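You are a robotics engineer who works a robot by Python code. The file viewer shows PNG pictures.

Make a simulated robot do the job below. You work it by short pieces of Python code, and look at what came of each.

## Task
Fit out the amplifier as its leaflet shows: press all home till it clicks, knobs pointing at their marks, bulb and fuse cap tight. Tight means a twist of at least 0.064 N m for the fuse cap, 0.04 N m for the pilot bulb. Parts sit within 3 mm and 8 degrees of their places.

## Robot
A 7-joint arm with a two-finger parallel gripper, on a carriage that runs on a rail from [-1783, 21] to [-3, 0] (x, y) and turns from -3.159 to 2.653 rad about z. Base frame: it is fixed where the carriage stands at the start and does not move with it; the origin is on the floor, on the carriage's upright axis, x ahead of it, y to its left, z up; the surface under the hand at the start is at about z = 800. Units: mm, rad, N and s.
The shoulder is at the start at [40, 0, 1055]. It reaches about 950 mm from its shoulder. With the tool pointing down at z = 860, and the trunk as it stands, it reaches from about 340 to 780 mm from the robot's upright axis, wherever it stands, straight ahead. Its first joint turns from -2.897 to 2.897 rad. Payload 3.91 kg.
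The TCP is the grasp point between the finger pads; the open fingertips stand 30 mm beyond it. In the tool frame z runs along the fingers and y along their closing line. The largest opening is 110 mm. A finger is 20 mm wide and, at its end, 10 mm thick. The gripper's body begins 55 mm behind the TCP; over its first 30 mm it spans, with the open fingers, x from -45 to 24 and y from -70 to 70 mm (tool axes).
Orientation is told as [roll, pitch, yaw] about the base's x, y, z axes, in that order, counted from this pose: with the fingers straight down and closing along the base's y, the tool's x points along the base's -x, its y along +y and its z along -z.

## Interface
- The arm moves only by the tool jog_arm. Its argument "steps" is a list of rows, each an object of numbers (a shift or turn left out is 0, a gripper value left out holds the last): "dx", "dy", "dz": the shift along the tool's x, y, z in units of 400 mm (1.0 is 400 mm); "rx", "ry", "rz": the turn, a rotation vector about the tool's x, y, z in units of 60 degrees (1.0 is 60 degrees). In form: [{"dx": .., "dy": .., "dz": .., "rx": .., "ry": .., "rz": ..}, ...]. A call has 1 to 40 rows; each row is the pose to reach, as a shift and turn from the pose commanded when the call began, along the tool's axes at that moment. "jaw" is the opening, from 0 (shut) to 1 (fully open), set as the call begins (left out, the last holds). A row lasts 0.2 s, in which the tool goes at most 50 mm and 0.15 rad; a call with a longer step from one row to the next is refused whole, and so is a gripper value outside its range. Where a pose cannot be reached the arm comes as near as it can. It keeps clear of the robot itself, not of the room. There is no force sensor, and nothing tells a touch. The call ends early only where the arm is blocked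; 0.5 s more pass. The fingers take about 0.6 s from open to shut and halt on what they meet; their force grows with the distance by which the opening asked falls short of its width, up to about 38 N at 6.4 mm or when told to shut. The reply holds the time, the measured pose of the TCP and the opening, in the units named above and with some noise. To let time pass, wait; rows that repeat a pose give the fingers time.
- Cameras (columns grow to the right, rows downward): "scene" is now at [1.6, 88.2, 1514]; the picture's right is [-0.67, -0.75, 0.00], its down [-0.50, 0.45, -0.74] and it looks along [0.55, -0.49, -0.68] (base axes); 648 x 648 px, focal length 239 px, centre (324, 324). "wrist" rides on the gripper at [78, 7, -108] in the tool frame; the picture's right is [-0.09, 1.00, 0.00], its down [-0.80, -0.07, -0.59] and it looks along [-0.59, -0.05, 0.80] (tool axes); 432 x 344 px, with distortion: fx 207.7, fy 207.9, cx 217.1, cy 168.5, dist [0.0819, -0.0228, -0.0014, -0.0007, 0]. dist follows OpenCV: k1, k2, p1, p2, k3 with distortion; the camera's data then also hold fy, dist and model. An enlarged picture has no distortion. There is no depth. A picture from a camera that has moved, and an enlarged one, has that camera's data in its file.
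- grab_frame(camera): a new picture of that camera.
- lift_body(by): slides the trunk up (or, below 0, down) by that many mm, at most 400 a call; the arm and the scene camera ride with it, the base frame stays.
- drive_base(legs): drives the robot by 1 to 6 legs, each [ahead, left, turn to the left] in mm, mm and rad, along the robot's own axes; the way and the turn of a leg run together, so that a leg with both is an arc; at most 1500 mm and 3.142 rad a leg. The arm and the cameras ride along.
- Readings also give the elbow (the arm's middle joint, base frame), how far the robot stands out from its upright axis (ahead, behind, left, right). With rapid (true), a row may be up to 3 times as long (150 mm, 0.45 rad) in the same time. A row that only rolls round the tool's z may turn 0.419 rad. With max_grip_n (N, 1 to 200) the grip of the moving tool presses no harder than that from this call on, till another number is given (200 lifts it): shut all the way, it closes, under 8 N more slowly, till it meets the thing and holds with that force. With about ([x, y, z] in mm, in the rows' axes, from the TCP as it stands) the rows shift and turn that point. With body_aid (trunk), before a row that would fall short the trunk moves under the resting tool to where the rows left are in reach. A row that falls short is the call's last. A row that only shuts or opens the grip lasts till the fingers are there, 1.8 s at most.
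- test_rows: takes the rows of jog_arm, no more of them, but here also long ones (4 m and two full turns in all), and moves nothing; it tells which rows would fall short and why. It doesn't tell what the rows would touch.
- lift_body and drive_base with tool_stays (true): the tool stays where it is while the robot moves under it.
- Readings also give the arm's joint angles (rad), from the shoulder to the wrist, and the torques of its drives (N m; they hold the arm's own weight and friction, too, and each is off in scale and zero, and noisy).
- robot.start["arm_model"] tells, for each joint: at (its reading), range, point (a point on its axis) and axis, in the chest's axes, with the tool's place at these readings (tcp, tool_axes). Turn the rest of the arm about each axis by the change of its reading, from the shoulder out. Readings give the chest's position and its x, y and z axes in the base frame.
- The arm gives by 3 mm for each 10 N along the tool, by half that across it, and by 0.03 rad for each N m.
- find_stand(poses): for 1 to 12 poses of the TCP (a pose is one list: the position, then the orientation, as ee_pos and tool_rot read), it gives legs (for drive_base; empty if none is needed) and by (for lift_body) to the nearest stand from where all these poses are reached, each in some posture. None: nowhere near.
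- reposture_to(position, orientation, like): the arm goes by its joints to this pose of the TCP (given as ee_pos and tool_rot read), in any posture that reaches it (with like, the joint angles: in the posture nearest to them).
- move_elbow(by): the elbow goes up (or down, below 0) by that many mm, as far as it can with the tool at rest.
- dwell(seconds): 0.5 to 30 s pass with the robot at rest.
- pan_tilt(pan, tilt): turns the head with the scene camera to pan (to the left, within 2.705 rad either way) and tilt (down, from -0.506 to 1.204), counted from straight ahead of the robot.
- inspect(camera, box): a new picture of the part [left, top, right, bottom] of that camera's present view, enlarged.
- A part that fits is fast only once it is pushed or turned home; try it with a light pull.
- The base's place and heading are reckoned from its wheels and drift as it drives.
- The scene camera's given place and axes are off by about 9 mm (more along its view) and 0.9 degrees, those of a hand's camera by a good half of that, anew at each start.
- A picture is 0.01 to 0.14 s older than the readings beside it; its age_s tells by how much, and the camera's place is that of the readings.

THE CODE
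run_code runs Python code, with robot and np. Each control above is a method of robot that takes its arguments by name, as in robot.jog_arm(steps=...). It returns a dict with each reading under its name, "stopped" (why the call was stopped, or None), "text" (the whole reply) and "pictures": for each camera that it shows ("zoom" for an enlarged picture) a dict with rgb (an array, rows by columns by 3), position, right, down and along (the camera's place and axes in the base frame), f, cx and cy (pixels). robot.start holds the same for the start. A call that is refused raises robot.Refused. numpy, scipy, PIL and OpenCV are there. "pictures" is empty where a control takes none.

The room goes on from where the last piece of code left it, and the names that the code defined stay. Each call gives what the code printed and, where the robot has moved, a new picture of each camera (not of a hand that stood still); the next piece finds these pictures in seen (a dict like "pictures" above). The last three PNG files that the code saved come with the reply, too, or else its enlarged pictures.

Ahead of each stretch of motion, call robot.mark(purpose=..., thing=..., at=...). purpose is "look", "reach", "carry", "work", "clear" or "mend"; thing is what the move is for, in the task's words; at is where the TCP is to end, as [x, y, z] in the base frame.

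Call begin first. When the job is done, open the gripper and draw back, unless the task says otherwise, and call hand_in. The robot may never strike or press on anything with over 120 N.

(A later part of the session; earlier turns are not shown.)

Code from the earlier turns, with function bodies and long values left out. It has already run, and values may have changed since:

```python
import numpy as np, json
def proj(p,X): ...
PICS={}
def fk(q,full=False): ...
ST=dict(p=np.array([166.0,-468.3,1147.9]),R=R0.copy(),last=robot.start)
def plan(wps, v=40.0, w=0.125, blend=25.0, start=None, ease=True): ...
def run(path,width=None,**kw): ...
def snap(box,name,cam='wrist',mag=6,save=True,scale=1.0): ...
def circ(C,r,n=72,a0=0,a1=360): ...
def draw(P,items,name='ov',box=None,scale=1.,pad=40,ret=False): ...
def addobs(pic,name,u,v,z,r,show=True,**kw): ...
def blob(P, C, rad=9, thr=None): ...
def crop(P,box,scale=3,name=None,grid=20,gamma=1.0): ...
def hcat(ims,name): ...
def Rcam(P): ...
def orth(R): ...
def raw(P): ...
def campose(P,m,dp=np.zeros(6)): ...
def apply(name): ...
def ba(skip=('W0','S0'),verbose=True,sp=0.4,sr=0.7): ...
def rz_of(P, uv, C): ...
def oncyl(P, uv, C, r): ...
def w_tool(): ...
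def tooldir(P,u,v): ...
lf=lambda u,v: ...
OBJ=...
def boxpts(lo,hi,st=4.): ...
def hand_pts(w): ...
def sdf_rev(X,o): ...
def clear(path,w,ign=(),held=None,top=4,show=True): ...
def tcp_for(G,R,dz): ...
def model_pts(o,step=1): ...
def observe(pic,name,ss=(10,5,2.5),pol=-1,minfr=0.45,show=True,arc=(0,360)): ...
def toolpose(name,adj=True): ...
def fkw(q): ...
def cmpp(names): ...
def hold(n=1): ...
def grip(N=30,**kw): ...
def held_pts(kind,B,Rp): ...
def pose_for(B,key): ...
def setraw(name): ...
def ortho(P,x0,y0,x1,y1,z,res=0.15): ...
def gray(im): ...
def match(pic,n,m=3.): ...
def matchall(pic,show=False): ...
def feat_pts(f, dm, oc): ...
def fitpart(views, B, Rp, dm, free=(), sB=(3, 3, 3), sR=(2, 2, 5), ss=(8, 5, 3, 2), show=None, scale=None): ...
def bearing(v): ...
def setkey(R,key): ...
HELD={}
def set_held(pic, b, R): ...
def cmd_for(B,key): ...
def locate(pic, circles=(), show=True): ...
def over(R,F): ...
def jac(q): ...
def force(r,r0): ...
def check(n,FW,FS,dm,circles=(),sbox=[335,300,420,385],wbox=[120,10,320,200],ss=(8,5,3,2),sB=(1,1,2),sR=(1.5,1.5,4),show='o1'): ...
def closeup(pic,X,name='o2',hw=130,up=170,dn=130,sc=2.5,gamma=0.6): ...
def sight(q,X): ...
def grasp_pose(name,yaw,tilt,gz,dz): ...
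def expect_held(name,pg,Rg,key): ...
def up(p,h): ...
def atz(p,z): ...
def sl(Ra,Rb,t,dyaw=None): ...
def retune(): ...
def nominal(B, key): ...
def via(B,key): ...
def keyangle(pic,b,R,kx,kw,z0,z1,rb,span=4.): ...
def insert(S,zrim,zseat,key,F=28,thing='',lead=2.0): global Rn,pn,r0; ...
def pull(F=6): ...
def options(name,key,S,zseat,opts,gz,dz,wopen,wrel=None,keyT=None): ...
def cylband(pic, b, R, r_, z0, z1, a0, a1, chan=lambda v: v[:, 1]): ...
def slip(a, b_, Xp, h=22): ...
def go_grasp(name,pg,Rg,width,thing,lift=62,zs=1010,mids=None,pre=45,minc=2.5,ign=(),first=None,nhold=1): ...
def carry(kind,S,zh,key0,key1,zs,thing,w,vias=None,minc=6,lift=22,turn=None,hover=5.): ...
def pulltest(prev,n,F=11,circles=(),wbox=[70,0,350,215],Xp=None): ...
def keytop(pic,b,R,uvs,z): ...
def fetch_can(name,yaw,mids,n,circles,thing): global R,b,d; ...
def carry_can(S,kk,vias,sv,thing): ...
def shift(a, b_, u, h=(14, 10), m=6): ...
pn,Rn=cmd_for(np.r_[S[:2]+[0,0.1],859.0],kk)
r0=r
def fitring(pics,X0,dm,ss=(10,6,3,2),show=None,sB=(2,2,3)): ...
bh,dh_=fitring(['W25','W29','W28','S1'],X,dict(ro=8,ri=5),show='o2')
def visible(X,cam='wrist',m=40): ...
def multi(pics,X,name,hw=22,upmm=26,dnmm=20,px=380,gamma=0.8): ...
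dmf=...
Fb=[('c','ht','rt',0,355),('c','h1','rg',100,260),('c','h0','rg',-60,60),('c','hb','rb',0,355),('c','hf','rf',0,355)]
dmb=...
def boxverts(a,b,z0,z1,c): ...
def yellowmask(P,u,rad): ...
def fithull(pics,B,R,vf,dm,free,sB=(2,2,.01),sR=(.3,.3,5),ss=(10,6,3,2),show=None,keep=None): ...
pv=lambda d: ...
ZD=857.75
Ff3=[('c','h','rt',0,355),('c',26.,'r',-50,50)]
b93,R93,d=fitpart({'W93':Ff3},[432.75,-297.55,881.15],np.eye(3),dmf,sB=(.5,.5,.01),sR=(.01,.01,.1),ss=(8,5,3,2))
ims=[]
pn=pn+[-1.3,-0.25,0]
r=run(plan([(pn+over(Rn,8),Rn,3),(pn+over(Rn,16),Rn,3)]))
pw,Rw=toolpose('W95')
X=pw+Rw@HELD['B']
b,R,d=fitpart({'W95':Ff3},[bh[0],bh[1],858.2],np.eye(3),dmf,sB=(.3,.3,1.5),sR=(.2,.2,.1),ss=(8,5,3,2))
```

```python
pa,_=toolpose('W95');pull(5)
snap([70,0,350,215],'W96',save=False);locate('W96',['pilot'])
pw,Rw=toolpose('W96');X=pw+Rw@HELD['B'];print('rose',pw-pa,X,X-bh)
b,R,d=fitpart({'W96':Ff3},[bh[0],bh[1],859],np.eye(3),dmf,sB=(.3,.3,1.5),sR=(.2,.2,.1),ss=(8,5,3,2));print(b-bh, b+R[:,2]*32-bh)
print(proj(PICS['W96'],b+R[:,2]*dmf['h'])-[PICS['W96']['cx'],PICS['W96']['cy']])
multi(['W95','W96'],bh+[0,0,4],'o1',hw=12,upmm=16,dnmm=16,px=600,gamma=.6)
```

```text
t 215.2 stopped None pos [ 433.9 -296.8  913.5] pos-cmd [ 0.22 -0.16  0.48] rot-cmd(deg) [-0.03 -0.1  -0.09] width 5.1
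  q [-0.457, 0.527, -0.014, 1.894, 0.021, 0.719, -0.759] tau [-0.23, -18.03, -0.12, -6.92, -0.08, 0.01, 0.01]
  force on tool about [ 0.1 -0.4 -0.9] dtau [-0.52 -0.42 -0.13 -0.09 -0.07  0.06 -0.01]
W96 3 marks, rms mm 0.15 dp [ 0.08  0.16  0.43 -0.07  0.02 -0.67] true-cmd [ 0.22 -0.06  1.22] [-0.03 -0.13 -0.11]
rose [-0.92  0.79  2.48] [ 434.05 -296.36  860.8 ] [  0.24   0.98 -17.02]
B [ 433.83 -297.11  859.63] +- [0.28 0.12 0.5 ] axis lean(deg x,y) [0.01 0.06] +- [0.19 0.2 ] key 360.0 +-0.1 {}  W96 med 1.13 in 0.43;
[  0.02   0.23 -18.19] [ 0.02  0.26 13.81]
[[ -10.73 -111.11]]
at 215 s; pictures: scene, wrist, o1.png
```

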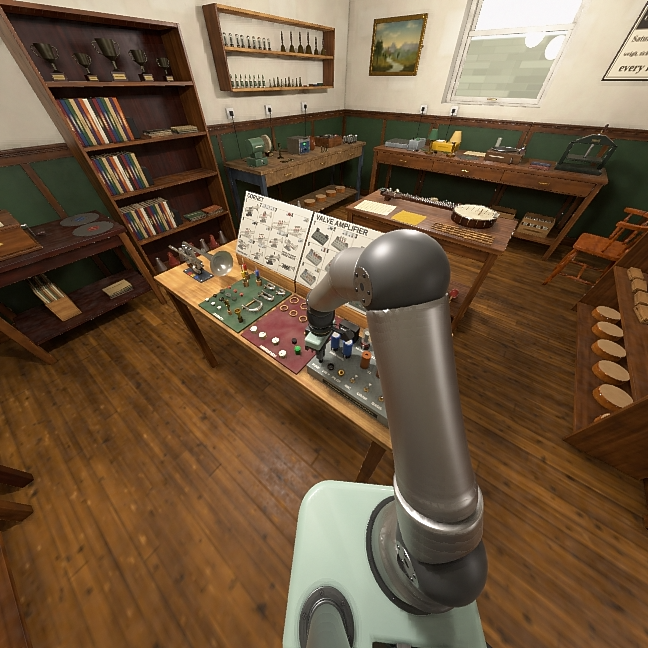

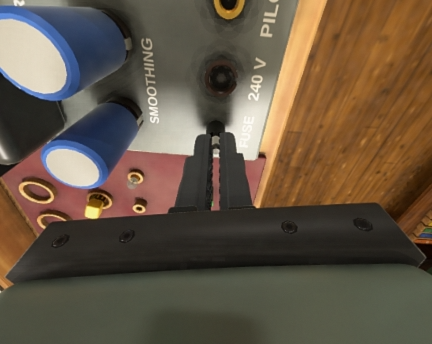

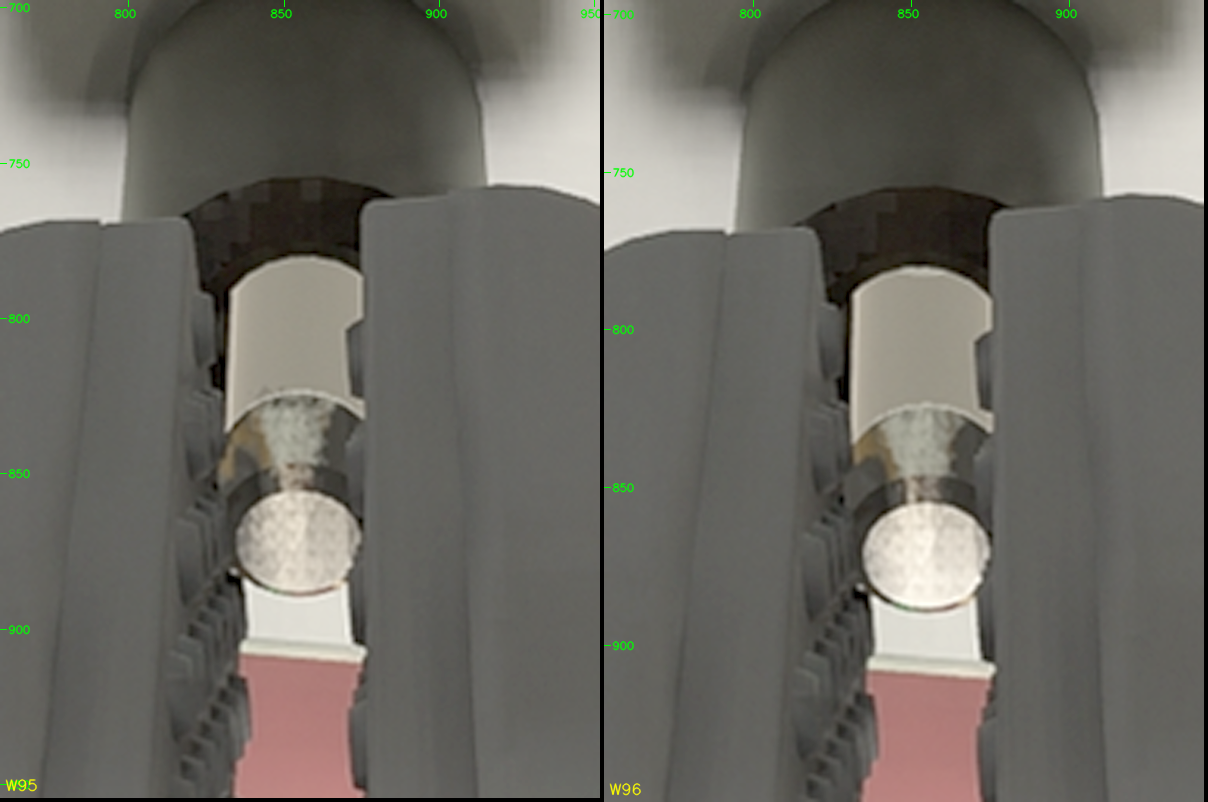

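```python
pn=pn+[-0.45,-0.1,0]
robot.mark(purpose='mend',thing='fuse',at=(pn+[0,0,2.0]).tolist())
r=run(plan([(pn+[0.3,0,21.5],Rn,11)])+plan([(pn+[0,0,2.0],Rn,7)],start=(pn+[0.3,0,21.5],Rn)));force(r,r0)
def fusechk(n):
    snap([70,0,350,215],'W'+n,save=False);locate('W'+n)
    pw,Rw=toolpose('W'+n);X=pw+Rw@HELD['B'];print('hand-based',X,X-bh)
    b,R,d=fitpart({'W'+n:Ff3},X,np.eye(3),dmf,sB=(1.5,1.5,.05),sR=(.05,.05,.1),ss=(8,5,3,2));print('top offset',b+R[:,2]*32-bh,proj(PICS['W'+n],b+R[:,2]*dmf['h'])-[PICS['W'+n]['cx'],PICS['W'+n]['cy']])
    hb,_,_=fitpart({'W'+n:[('c',0,'ro',-55,55),('c',-20,'ro',-70,70),('s',-18,-4,'ro')]},bh,np.eye(3),dict(ro=7.97),sB=(1,1,.01),sR=(.01,.01,.1),ss=(4,3,2));print('holder seen at',hb-bh)
fusechk('97')
for n in('95','96'):
    hb,_,_=fitpart({'W'+n:[('c',0,'ro',-55,55),('c',-20,'ro',-70,70),('s',-18,-4,'ro')]},bh,np.eye(3),dict(ro=7.97),sB=(1,1,.01),sR=(.01,.01,.1),ss=(4,3,2));print('holder seen at',hb-bh)
multi(['W96','W97'],bh+[0,0,4],'o1',hw=12,upmm=16,dnmm=16,px=600,gamma=.6)
```

```text
t 217.3 stopped None pos [ 433.2 -297.3  912.3] pos-cmd [-0.04 -0.57 -1.22] rot-cmd(deg) [-0.01 -0.21  0.02] width 5.1
  q [-0.452, 0.527, -0.01, 1.897, 0.017, 0.717, -0.759] tau [0.84, -17.84, -0.16, -6.96, -0.1, 0.17, -0.05]
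  force on tool about [ 1.   0.2 -1. ] dtau [ 0.55 -0.23 -0.17 -0.13 -0.09  0.22 -0.07]
W97 3 marks, rms mm 0.02 dp [ 0.8   0.15  0.43  0.06 -0.56 -0.09] true-cmd [ 0.76 -0.6   0.21] [ 0.   -0.21 -0.02]
hand-based [ 434.22 -296.97  860.29] [  0.4    0.37 -17.53]
B [ 434.26 -297.18  860.29] +- [0.06 0.05 0.05] axis lean(deg x,y) [0. 0.] +- [0.05 0.05] key 0.0 +-0.1 {}  W97 med 0.37 in 0.91;
top offset [ 0.44  0.15 14.47] [[  -6.64 -103.54]]
B [ 433.8  -297.34  877.82] +- [0.05 0.06 0.01] axis lean(deg x,y) [ 0. -0.] +- [0.01 0.01] key 360.0 +-0.1 {}  W97 med 0.20 in 0.70;
holder seen at [-0.02 -0.01  0.  ]
B [ 433.81 -297.3   877.82] +- [0.05 0.06 0.01] axis lean(deg x,y) [0. 0.] +- [0.01 0.01] key 360.0 +-0.1 {}  W95 med 0.30 in 0.67;
holder seen at [-0.01  0.03  0.  ]
B [ 434.03 -296.91  877.82] +- [0.06 0.07 0.01] axis lean(deg x,y) [ 0. -0.] +- [0.01 0.01] key 360.0 +-0.1 {}  W96 med 0.58 in 0.69;
holder seen at [0.22 0.42 0.  ]
at 217 s; pictures: scene, wrist, o1.png
```

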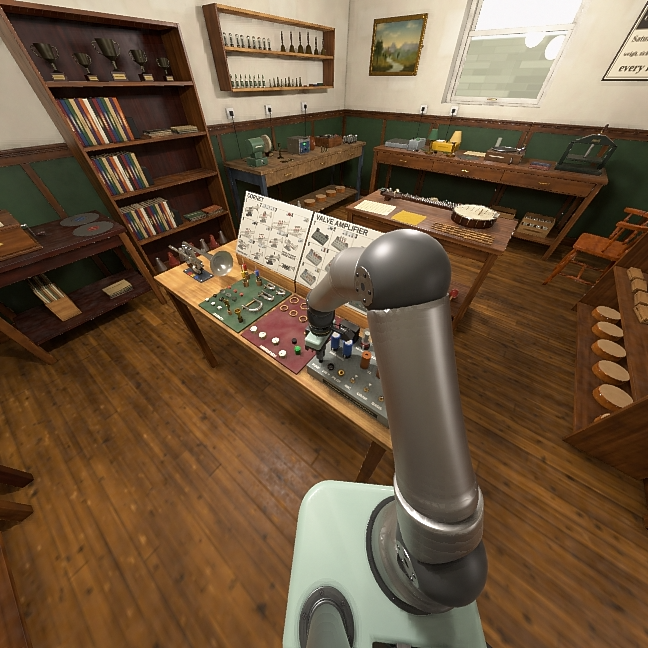

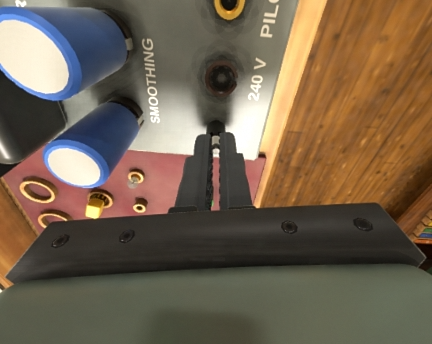

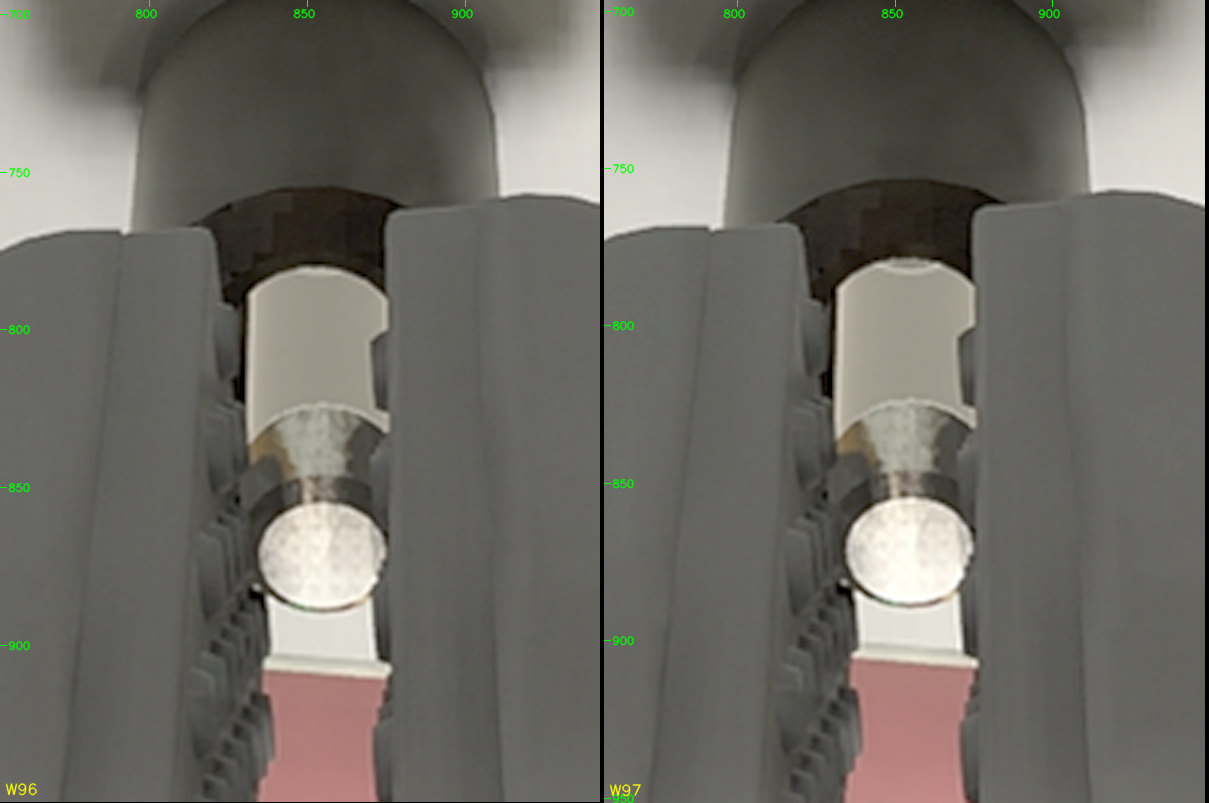

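```python
pn=pn+[-0.75,0.05,0];r0=ST['last']
robot.mark(purpose='work',thing='fuse',at=pn.tolist())
r=run(plan([(pn+[0,0,0.8],Rn,1.5),(pn+over(Rn,15),Rn,2.5)]));force(r,r0)
fusechk('98')
multi(['W97','W98'],bh+[0,0,4],'o1',hw=12,upmm=16,dnmm=16,px=600,gamma=.6)
```

```text
t 218.6 stopped None pos [ 433.  -297.5  911.6] pos-cmd [ 0.51 -0.83  4.58] rot-cmd(deg) [-0.06 -0.28 -0.15] width 5.1
  q [-0.45, 0.531, -0.009, 1.897, 0.019, 0.712, -0.761] tau [0.97, -13.7, -0.41, -3.95, -0.2, -0.09, -0.09]
  force on tool about [-0.1  0.6  9.6] dtau [ 0.13  4.14 -0.25  3.01 -0.1  -0.26 -0.04]
W98 2 marks, rms mm 0.01 dp [ 0.79  0.08  0.04  0.04 -0.41  0.03] true-cmd [ 1.36 -1.06  4.75] [-0.02 -0.29 -0.08]
hand-based [ 434.14 -297.38  858.34] [  0.32  -0.05 -19.48]
B [ 434.16 -297.58  858.33] +- [0.06 0.05 0.05] axis lean(deg x,y) [-0. -0.] +- [0.05 0.05] key 0.0 +-0.1 {}  W98 med 0.28 in 0.92;
top offset [ 0.35 -0.25 12.51] [[  -6.59 -103.35]]
B [ 433.81 -297.27  877.82] +- [0.05 0.07 0.01] axis lean(deg x,y) [0. 0.] +- [0.01 0.01] key 0.0 +-0.1 {}  W98 med 0.30 in 0.63;
holder seen at [-0.    0.07  0.  ]
at 219 s; pictures: scene, wrist, o1.png
```

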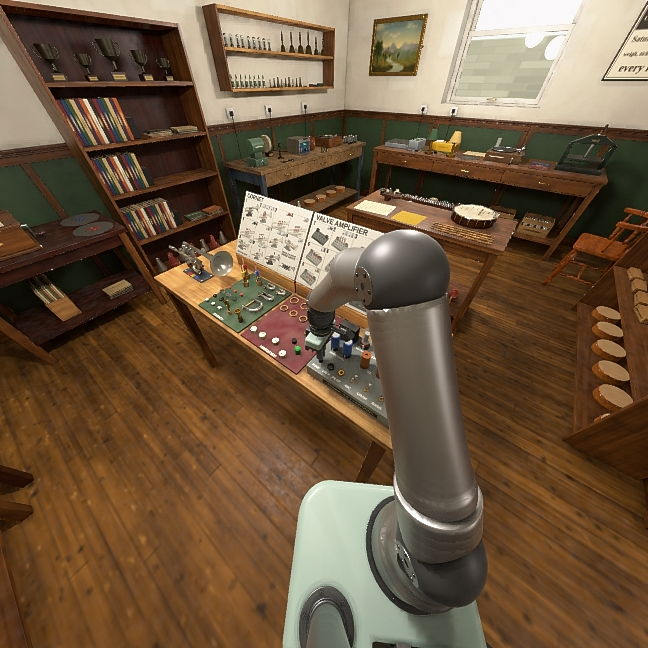

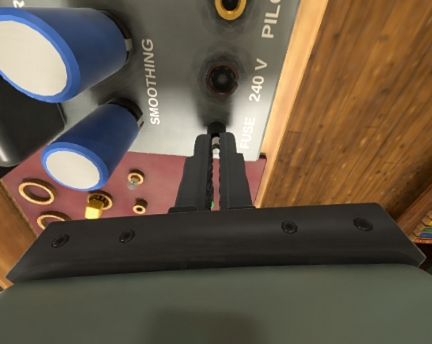

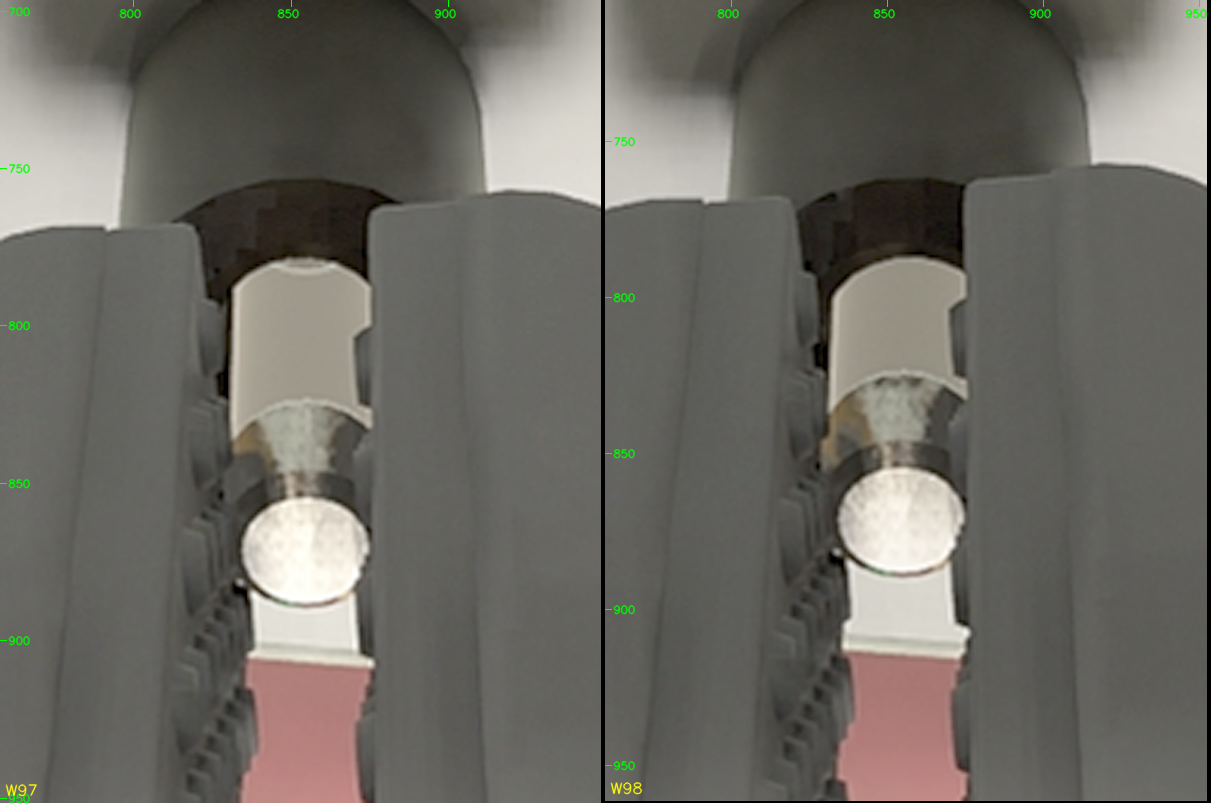

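```python
pa,_=toolpose('W98');pull(4)
fusechk('99');print('rose',toolpose('W99')[0]-pa)
multi(['W98','W99'],bh+[0,0,4],'o1',hw=12,upmm=16,dnmm=16,px=600,gamma=.6)
```

```text
t 219.7 stopped None pos [ 432.8 -297.3  914.1] pos-cmd [ 0.31 -0.61  1.38] rot-cmd(deg) [-0.02 -0.15 -0.15] width 5.3
  q [-0.452, 0.525, -0.01, 1.899, 0.016, 0.717, -0.757] tau [0.73, -18.47, 0.36, -6.53, 0.06, 0.16, -0.1]
  force on tool about [ 0.  -0.9 -0.8] dtau [-0.11 -0.63  0.52  0.43  0.16 -0.01 -0.05]
W99 3 marks, rms mm 0.03 dp [ 0.52 -0.56 -0.93 -0.44 -0.04  0.08] true-cmd [ 0.8  -0.9   0.05] [-0.02 -0.15 -0.09]
hand-based [ 433.45 -297.24  859.34] [ -0.37   0.09 -18.48]
B [ 433.46 -297.47  859.34] +- [0.06 0.05 0.05] axis lean(deg x,y) [-0. -0.] +- [0.05 0.05] key 360.0 +-0.1 {}  W99 med 0.17 in 0.85;
top offset [-0.36 -0.13 13.52] [[  -6.82 -104.05]]
B [ 433.8  -297.31  877.82] +- [0.05 0.07 0.01] axis lean(deg x,y) [0. 0.] +- [0.01 0.01] key 0.0 +-0.1 {}  W99 med 0.25 in 0.63;
holder seen at [-0.02  0.03  0.  ]
rose [-0.56  0.15  1.  ]
at 220 s; pictures: scene, wrist, o1.png
```

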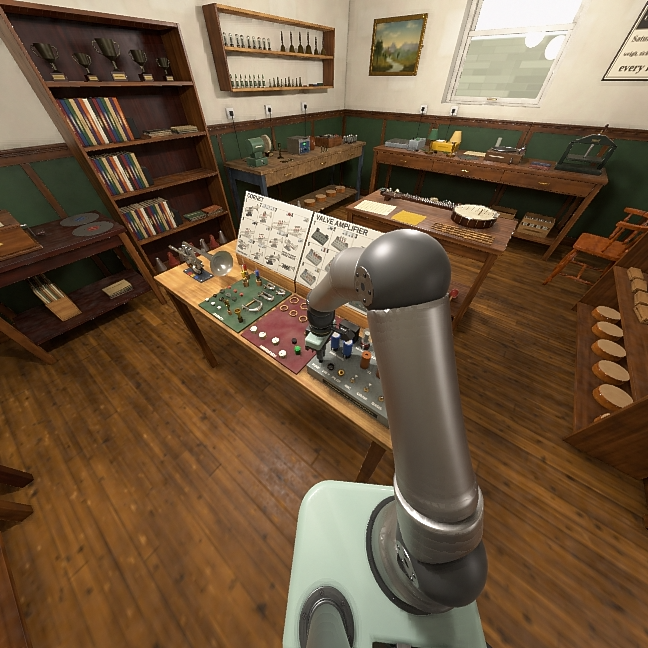

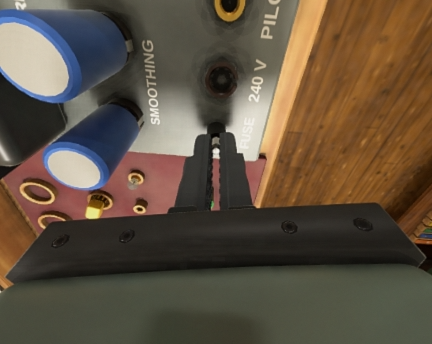

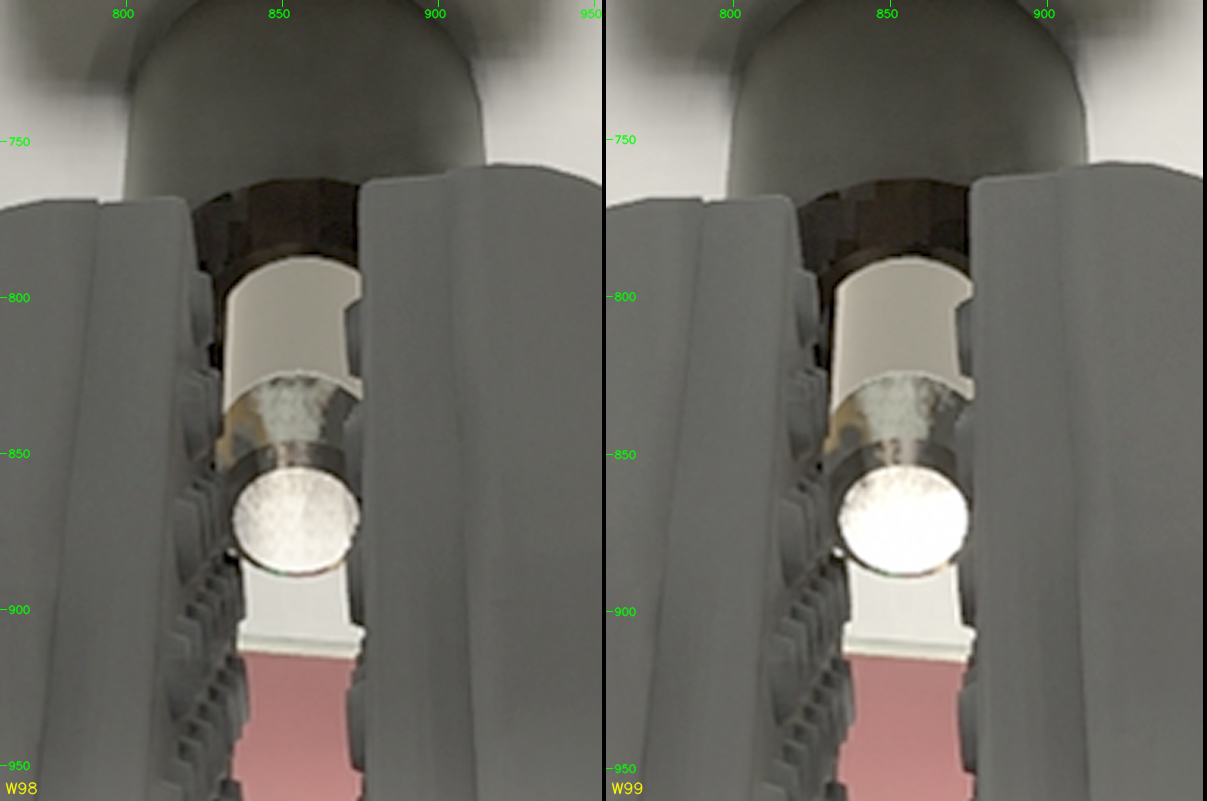

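```python
snap([295,330,350,385],'S99',cam='scene',save=False);locate('S99')
for a in ['S94','S95']:
    for u in([135,168],[155,180],[143,150],[170,158]): print(a,u,shift(a,'S99',u,h=(8,8)))
P=PICS['S99'];X=bh+[0,0,6];u0=proj(P,X)
print('px per mm x,y,z',[(proj(P,X+e)-u0)[0] for e in np.eye(3)])
for n in['94','95','98','99']: print(n,toolpose('W'+n)[0]+toolpose('W'+n)[1][:,2]*30,fk(np.array(PICS['W'+n]['q']))[0] )
multi(['S95','S99'],bh+[0,0,4],'o1',hw=16,upmm=22,dnmm=24,px=500,gamma=.7)
```

```text
S99 11 marks, rms mm 0.02 dp [-0.08  0.09  0.08  0.03  0.02  0.09] 
S94 [135, 168] [ 2.47 -0.12  0.94]
S94 [155, 180] [3.17 0.37 0.94]
S94 [143, 150] [4.36 0.76 0.76]
S94 [170, 158] [2.99 0.45 0.78]
S95 [135, 168] [2.31 0.65 0.94]
S95 [155, 180] [2.26 0.82 0.97]
S95 [143, 150] [2.36 0.85 0.75]
S95 [170, 158] [1.71 0.73 0.81]
px per mm x,y,z [array([-1.46, -0.89]), array([-1.11,  1.19]), array([-0.01, -1.1 ])]
94 [ 435.12 -297.24  881.8 ] [ 481.65  213.89 -143.04]
95 [ 435.   -297.4   881.76] [ 482.    212.73 -143.35]
98 [ 434.04 -297.58  881.77] [ 481.71  211.23 -143.89]
99 [ 433.41 -297.44  882.77] [ 480.69  210.86 -141.49]
at 220 s; pictures: o1.png
```

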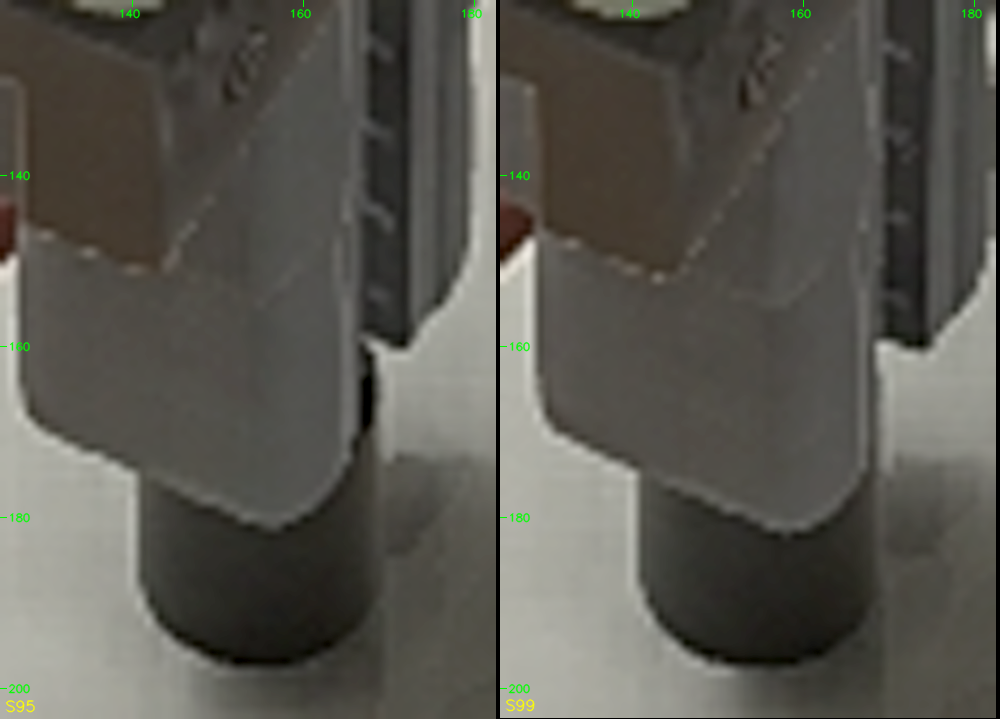

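```python
r=run(hold(2)+plan([(ST['p']+[0.2,0,2.5],Rn,1.5)]),width=0,max_grip_n=1.5);force(r,r0)
fusechk('100');print('rose',toolpose('W100')[0]-pa)
multi(['W99','W100'],bh+[0,0,4],'o1',hw=12,upmm=16,dnmm=16,px=600,gamma=.6)
```

```text
t 220.9 stopped None pos [ 432.6 -296.8  915.8] pos-cmd [-0.09 -0.11  0.58] rot-cmd(deg) [-0.   -0.27 -0.15] width 6.2
  q [-0.452, 0.522, -0.01, 1.897, 0.016, 0.721, -0.757] tau [0.35, -18.46, 0.21, -6.84, -0.05, 0.02, -0.05]
  force on tool about [-0.6 -0.5 -0.6] dtau [-0.49 -0.62  0.37  0.12  0.05 -0.15  0.  ]
W100 3 marks, rms mm 0.03 dp [ 0.82 -0.26 -0.92 -0.33 -0.14  0.49] true-cmd [ 0.6  -0.86 -0.5 ] [-0.06 -0.18 -0.13]
hand-based [ 433.48 -297.23  861.28] [ -0.33   0.1  -16.54]
B [ 433.46 -297.44  861.28] +- [0.05 0.05 0.05] axis lean(deg x,y) [-0.  0.] +- [0.05 0.05] key 0.0 +-0.1 {}  W100 med 0.13 in 0.92;
top offset [-0.35 -0.11 15.46] [[  -6.8 -104.1]]
B [ 433.82 -297.33  877.82] +- [0.05 0.06 0.01] axis lean(deg x,y) [0. 0.] +- [0.01 0.01] key 360.0 +-0.1 {}  W100 med 0.22 in 0.67;
holder seen at [0.   0.01 0.  ]
rose [-0.56  0.19  2.95]
at 221 s; pictures: scene, wrist, o1.png
```

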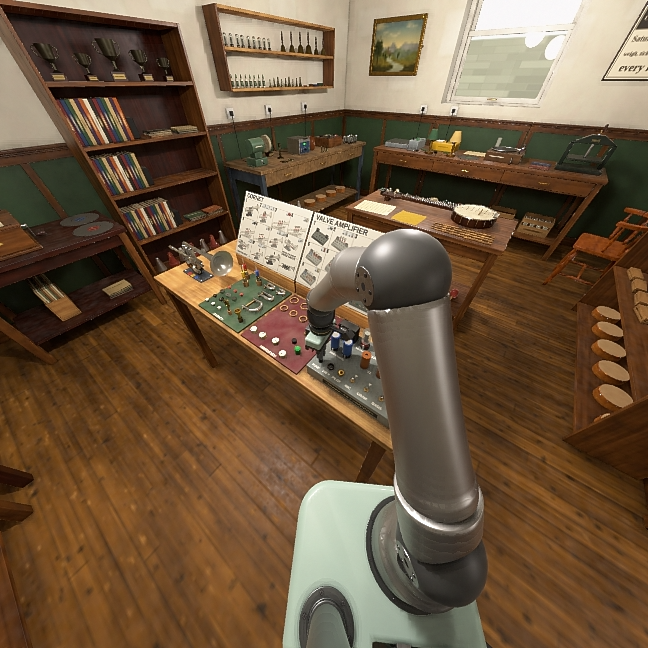

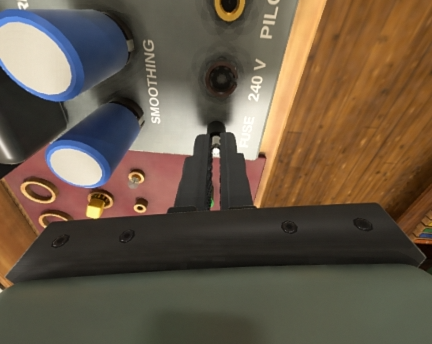

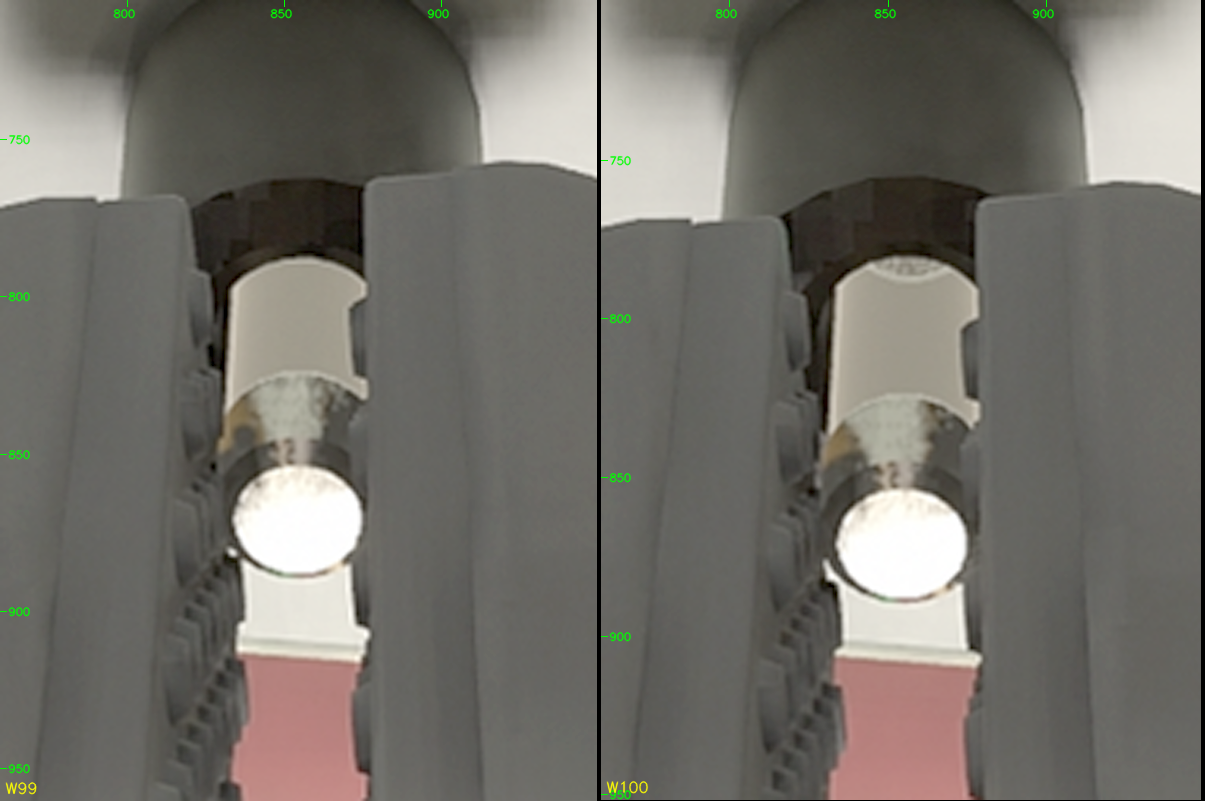

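```python
pw,Rw=toolpose('W100');X=pw+Rw@HELD['B']
Ff4=[('c','h','rt',0,355),('c',26.,'r',-50,50),('c',6.0,'r2',150,210),('s',16,25,'r2',(-1,))]
b,R,d=fitpart({'W100':Ff4},X,np.eye(3),dmf,sB=(1.5,1.5,.05),sR=(2,2,.1),ss=(5,3,2),show='o1');print(b-bh,b+R[:,2]*32-bh)
pw3,Rw3=toolpose('W93')
b3,R3,d=fitpart({'W93':Ff4},pw3+Rw3@HELD['B'],np.eye(3),dmf,sB=(1.5,1.5,.05),sR=(2,2,.1),ss=(5,3,2),show='o2')
```

```text
B [ 433.09 -297.76  861.28] +- [0.13 0.3  0.05] axis lean(deg x,y) [0.69 0.58] +- [0.55 0.25] key 360.0 +-0.1 {}  W100 med 0.22 in 0.82;
[ -0.73  -0.42 -16.54] [-0.35 -0.1  15.46]
B [ 432.94 -297.32  881.15] +- [0.1  0.22 0.05] axis lean(deg x,y) [-0.5  -0.14] +- [0.41 0.2 ] key 360.0 +-0.1 {}  W93 med 0.30 in 0.77;
at 221 s; pictures: o1.png, o2.png
```

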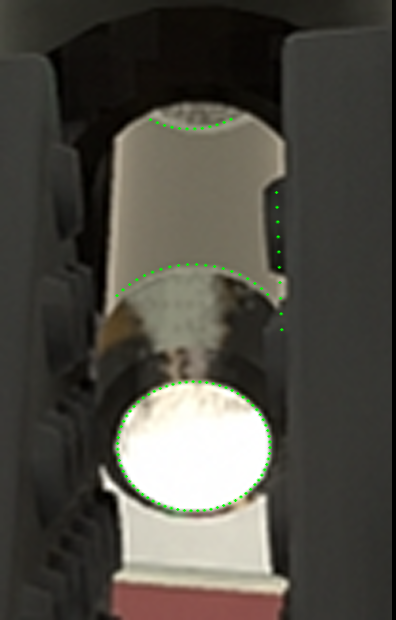

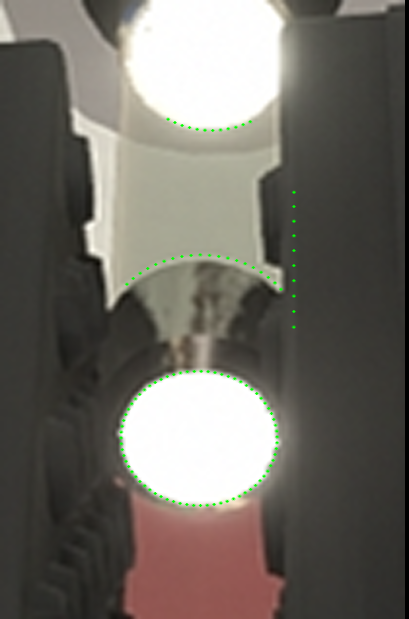

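```python
pn=pn+[0.1,0.05,0]
robot.mark(purpose='mend',thing='fuse',at=(pn+[0,0,1.2]).tolist())
r=run(hold(1)+plan([(pn+[0.7,0,22],Rn,11)])+plan([(pn+[0,0,1.2],Rn,7)],start=(pn+[0.7,0,22],Rn)),width=0,max_grip_n=30);r0=r
fusechk('101')
multi(['W101'],bh+[0,0,4],'o1',hw=12,upmm=16,dnmm=16,px=500,gamma=.6)
```

```text
t 223.2 stopped None pos [ 432.6 -297.4  912.6] pos-cmd [ 0.01 -0.77 -0.12] rot-cmd(deg) [-0.02 -0.15 -0.15] width 5.1
  q [-0.449, 0.527, -0.005, 1.897, 0.014, 0.716, -0.754] tau [0.44, -18.45, -0.04, -6.39, -0.04, -0.09, -0.04]
W101 3 marks, rms mm 0.01 dp [ 0.74 -0.36 -0.1  -0.25 -0.34  0.03] true-cmd [ 0.98 -0.83  0.26] [-0.04 -0.17 -0.09]
hand-based [ 433.75 -297.14  859.55] [ -0.07   0.19 -18.27]
B [ 433.74 -297.38  859.55] +- [0.06 0.05 0.05] axis lean(deg x,y) [-0. -0.] +- [0.05 0.05] key 0.0 +-0.1 {}  W101 med 0.19 in 0.82;
top offset [-0.07 -0.04 13.73] [[  -6.94 -104.06]]
B [ 433.8  -297.31  877.82] +- [0.05 0.06 0.01] axis lean(deg x,y) [0. 0.] +- [0.01 0.01] key 360.0 +-0.1 {}  W101 med 0.28 in 0.64;
holder seen at [-0.02  0.03  0.  ]
at 223 s; pictures: scene, wrist, o1.png
```

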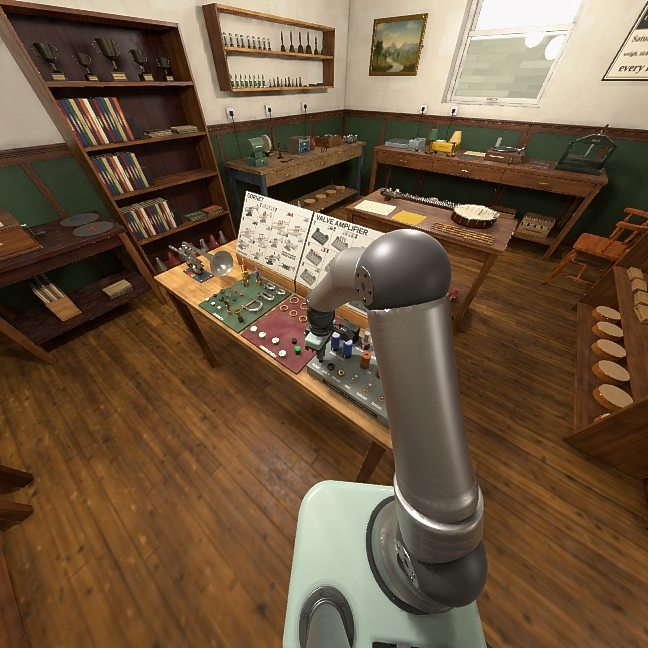

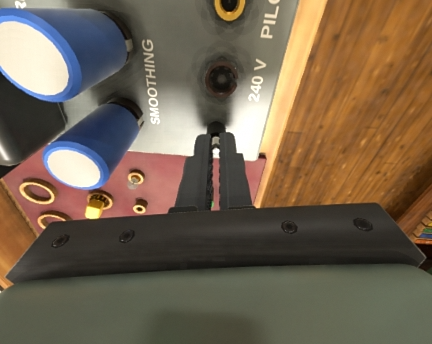

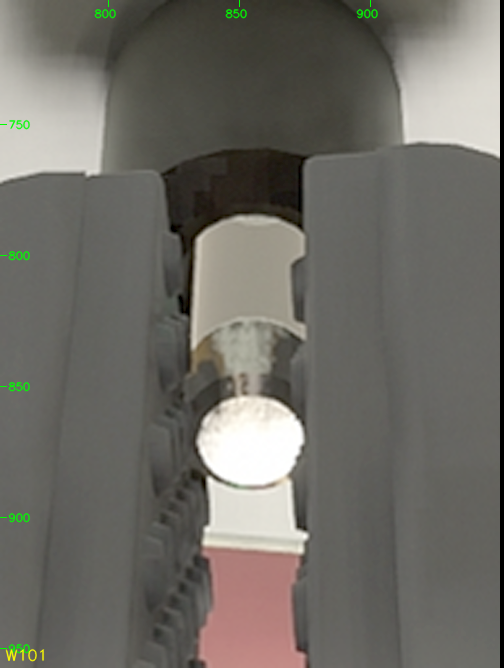

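```python
robot.mark(purpose='work',thing='fuse',at=pn.tolist())
r=run(plan([(pn+[-0.1,0.05,-0.5],Rn,1.5),(pn+[-0.45,0.25,0]+over(Rn,28),Rn,3)]));force(r,r0)
fusechk('102')
multi(['W101','W102'],bh+[0,0,4],'o1',hw=12,upmm=16,dnmm=16,px=500,gamma=.6)
```

```text
t 224.5 stopped None pos [ 433.8 -296.   912.4] pos-cmd [1.66 0.36 9.28] rot-cmd(deg) [-0.12 -0.29 -0.04] width 5.1
  q [-0.449, 0.531, -0.005, 1.899, 0.012, 0.709, -0.754] tau [-0.82, -8.6, 0.36, -1.49, 0.06, -0.21, -0.01]
  force on tool about [-1.5 -0.9 20.2] dtau [-1.26  9.85  0.4   4.9   0.1  -0.12  0.03]
W102 3 marks, rms mm 0.01 dp [-0.   -0.05  0.1   0.06 -0.07 -0.33] true-cmd [ 1.41 -1.02  8.41] [-0.14 -0.27 -0.07]
hand-based [ 433.82 -297.14  858.1 ] [  0.     0.19 -19.72]
B [ 433.76 -297.32  858.1 ] +- [0.06 0.05 0.05] axis lean(deg x,y) [-0. -0.] +- [0.05 0.05] key 360.0 +-0.1 {}  W102 med 0.19 in 0.79;
top offset [-0.05  0.02 12.28] [[  -6.93 -104.05]]
B [ 433.78 -297.33  877.82] +- [0.05 0.06 0.01] axis lean(deg x,y) [ 0. -0.] +- [0.01 0.01] key 360.0 +-0.1 {}  W102 med 0.27 in 0.59;
holder seen at [-0.04  0.01  0.  ]
at 225 s; pictures: scene, wrist, o1.png
```

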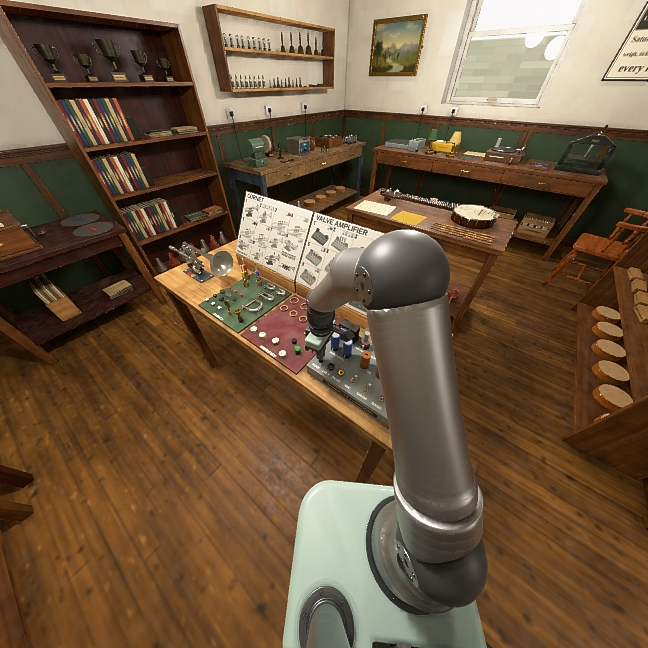

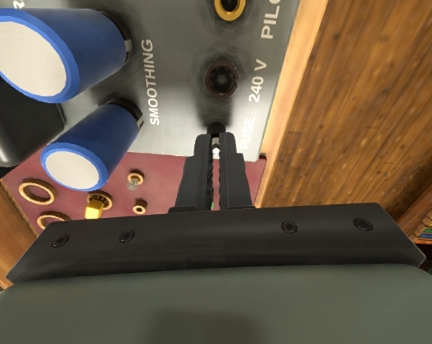

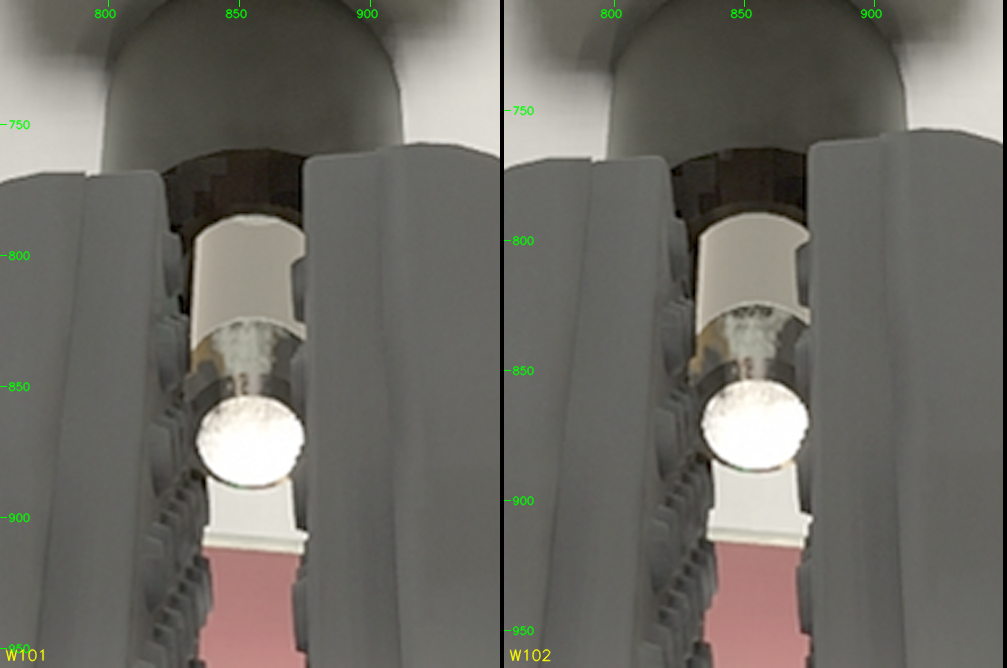

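```python
r=run(plan([(pn+[0.2,0,-0.6],Rn,5)]))
r=run(hold(1)+plan([(pn+[0.4,0,2.6],Rn,1.6)]),width=0,max_grip_n=1.5);force(r,r0)
fusechk('103')
multi(['W102','W103'],bh+[0,0,4],'o1',hw=12,upmm=16,dnmm=16,px=500,gamma=.6)
```

```text
t 225.5 stopped None pos [ 432.4 -297.4  911.5] pos-cmd [-0.39 -0.77  0.58] rot-cmd(deg) [-0.   -0.27 -0.04] width 5.1
  q [-0.445, 0.529, -0.003, 1.899, 0.012, 0.712, -0.756] tau [-0.28, -17.02, -0.04, -6.47, -0.03, -0.07, -0.04]
t 226.8 stopped None pos [ 432.2 -295.6  914.5] pos-cmd [-0.79  1.03  0.38] rot-cmd(deg) [-0.01 -0.21 -0.04] width 5.8
  q [-0.45, 0.524, -0.003, 1.899, 0.01, 0.717, -0.75] tau [0.21, -18.16, 0.46, -6.63, 0.02, -0.01, -0.01]
  force on tool about [-0.4 -0.6  0.2] dtau [-0.23  0.29  0.5  -0.24  0.06  0.08  0.03]
W103 3 marks, rms mm 0.04 dp [ 0.82 -0.64 -0.77 -0.19 -0.33 -0.73] true-cmd [ 0.61 -0.17 -0.59] [-0.09 -0.2  -0.09]
hand-based [ 433.81 -296.52  860.09] [ -0.01   0.82 -17.73]
B [ 433.75 -296.64  860.09] +- [0.06 0.05 0.05] axis lean(deg x,y) [-0. -0.] +- [0.05 0.05] key 0.0 +-0.1 {}  W103 med 0.22 in 0.86;
top offset [-0.07  0.7  14.27] [[  -6.22 -104.25]]
B [ 433.8  -297.35  877.82] +- [0.05 0.06 0.01] axis lean(deg x,y) [ 0. -0.] +- [0.01 0.01] key 360.0 +-0.1 {}  W103 med 0.20 in 0.70;
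holder seen at [-0.01 -0.01  0.  ]
at 227 s; pictures: scene, wrist, o1.png
```

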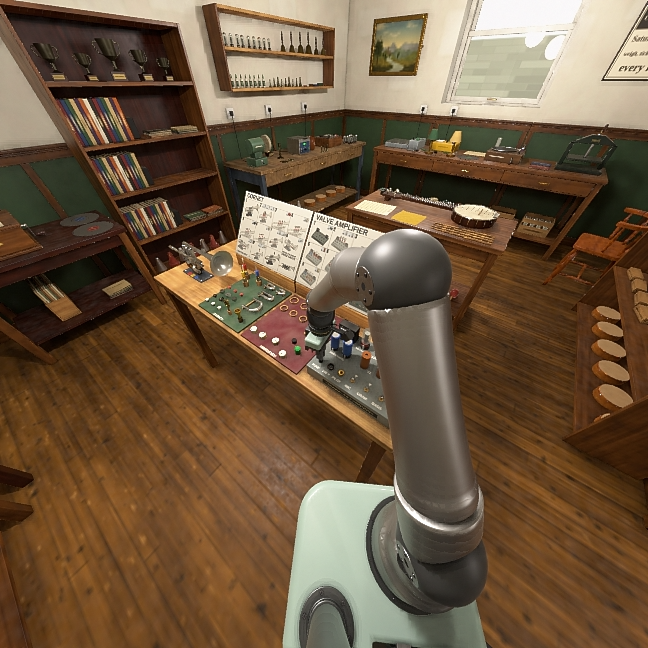

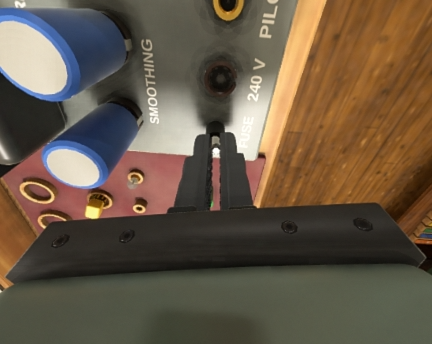

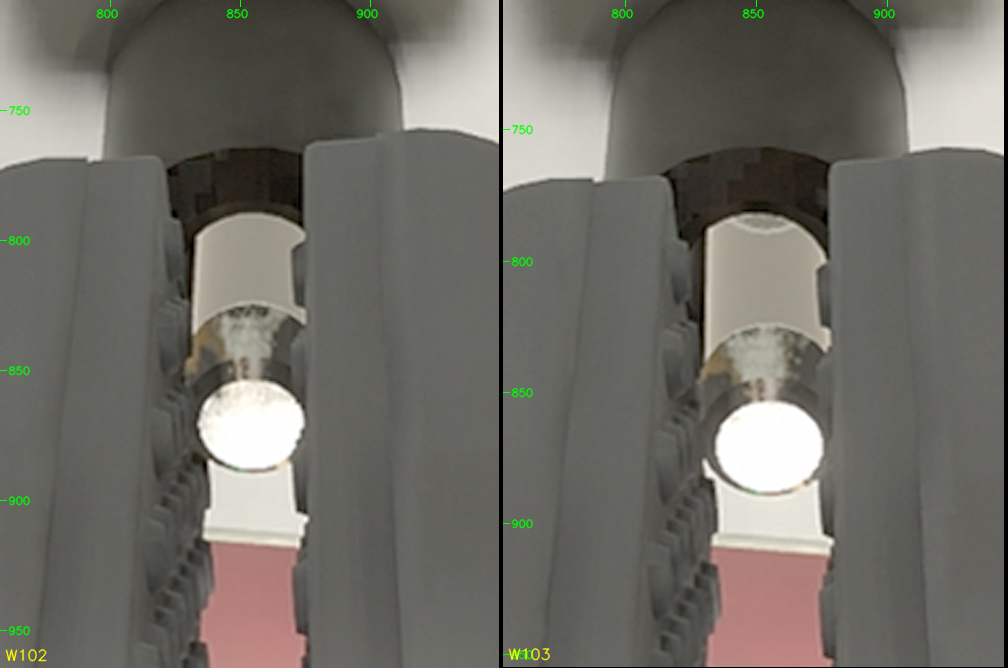

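```python
robot.mark(purpose='work',thing='fuse',at=pn.tolist())
r=run(plan([(pn+[0,0,-2.0],Rn,3)]),width=0,max_grip_n=8);force(r,r0)
OBJ['fuse']=('fuse',bh[0],bh[1],ZD+0.4)
pg,Rg=grasp_pose('bulb',75,0,17.5,23.5)
p0,Rc=ST['p'].copy(),ST['R'].copy()
mids=[(np.array([478,-318,942.]),sl(Rc,Rg,0.45)),(np.array([522,-372,915.]),sl(Rc,Rg,0.95))]
r=go_grasp('bulb',pg,Rg,26,'pilot bulb',lift=24,mids=mids,pre=30,minc=2.5,ign=[('fingers','holder')],nhold=1)
snap([70,0,350,215],'W104',save=False);locate('W104',['ringA','ringB','ringC','ringD','ringE','ringO1','ringO2','ringS1','knob4','knob3','knob2'])
dmb.update(ht=24.3,rt=3.03,h1=20.25,h0=15.3,rg=5.75,hb=11.3,rb=3.96,hf=20.2,rf=0.95,r=4.5)
b,R,d=fitpart({'W104':Fb},[527.32,-388.95,810.6],np.eye(3),dmb,sB=(1,1,.3),sR=(.1,.1,.1),ss=(10,6,4,2),show='o1')
pw,Rw=toolpose('W104');print('in tool',Rw.T@(b-pw))
print([robot.grab_frame(camera='wrist').get('joint torques') for i in range(3)])
```

```text
t 227.7 stopped None pos [ 432.7 -297.3  911.7] pos-cmd [ 0.11 -0.67  2.18] rot-cmd(deg) [-0.01 -0.21 -0.04] width 5.7
  q [-0.447, 0.529, -0.003, 1.901, 0.01, 0.71, -0.752] tau [-0.56, -15.13, 0.27, -5.27, -0.05, -0.09, -0.01]
  force on tool about [-1.  -0.6  6.4] dtau [-1.    3.32  0.31  1.12 -0.01  0.    0.03]
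rows 15 q end [-0.26  0.91  0.23  1.39 -0.24  0.87 -1.77] max err 0.0001 margin [2.41 1.15 2.33 0.67 2.63 1.07 1.23]
every row is in reach
clear [((5.7, 14), ('fingers', 'ringb')), ((6.8, 12.5), ('fingers', 'bulb')), ((8.8, 1), ('fingers', 'fuse')), ((10.6, 14), ('fingers', 'mat'))]
t 231.4 stopped None pos [ 527.1 -388.7  852.2] pos-cmd [-0.02 -0.65  1.3 ] rot-cmd(deg) [-0.15  0.1   0.06] width 26.1
  q [-0.269, 0.908, 0.22, 1.386, -0.23, 0.873, -1.772] tau [0.46, -24.22, 1.56, -6.63, -0.08, -0.17, -0.04]
W104 1 marks, rms mm 0.01 dp [ 0.52  0.48  0.17  0.21 -0.23  0.03] true-cmd [0.43 0.17 1.19] [-0.13  0.07  0.08]
B [ 527.02 -389.46  810.55] +- [0.07 0.15 0.26] axis lean(deg x,y) [ 0.01 -0.02] +- [0.1  0.09] key 0.0 +-0.1 {}  W104 med 0.29 in 0.77;
in tool [ 1.56  0.08 41.54]
[None, None, None]
at 231 s; pictures: scene, wrist, o1.png
```

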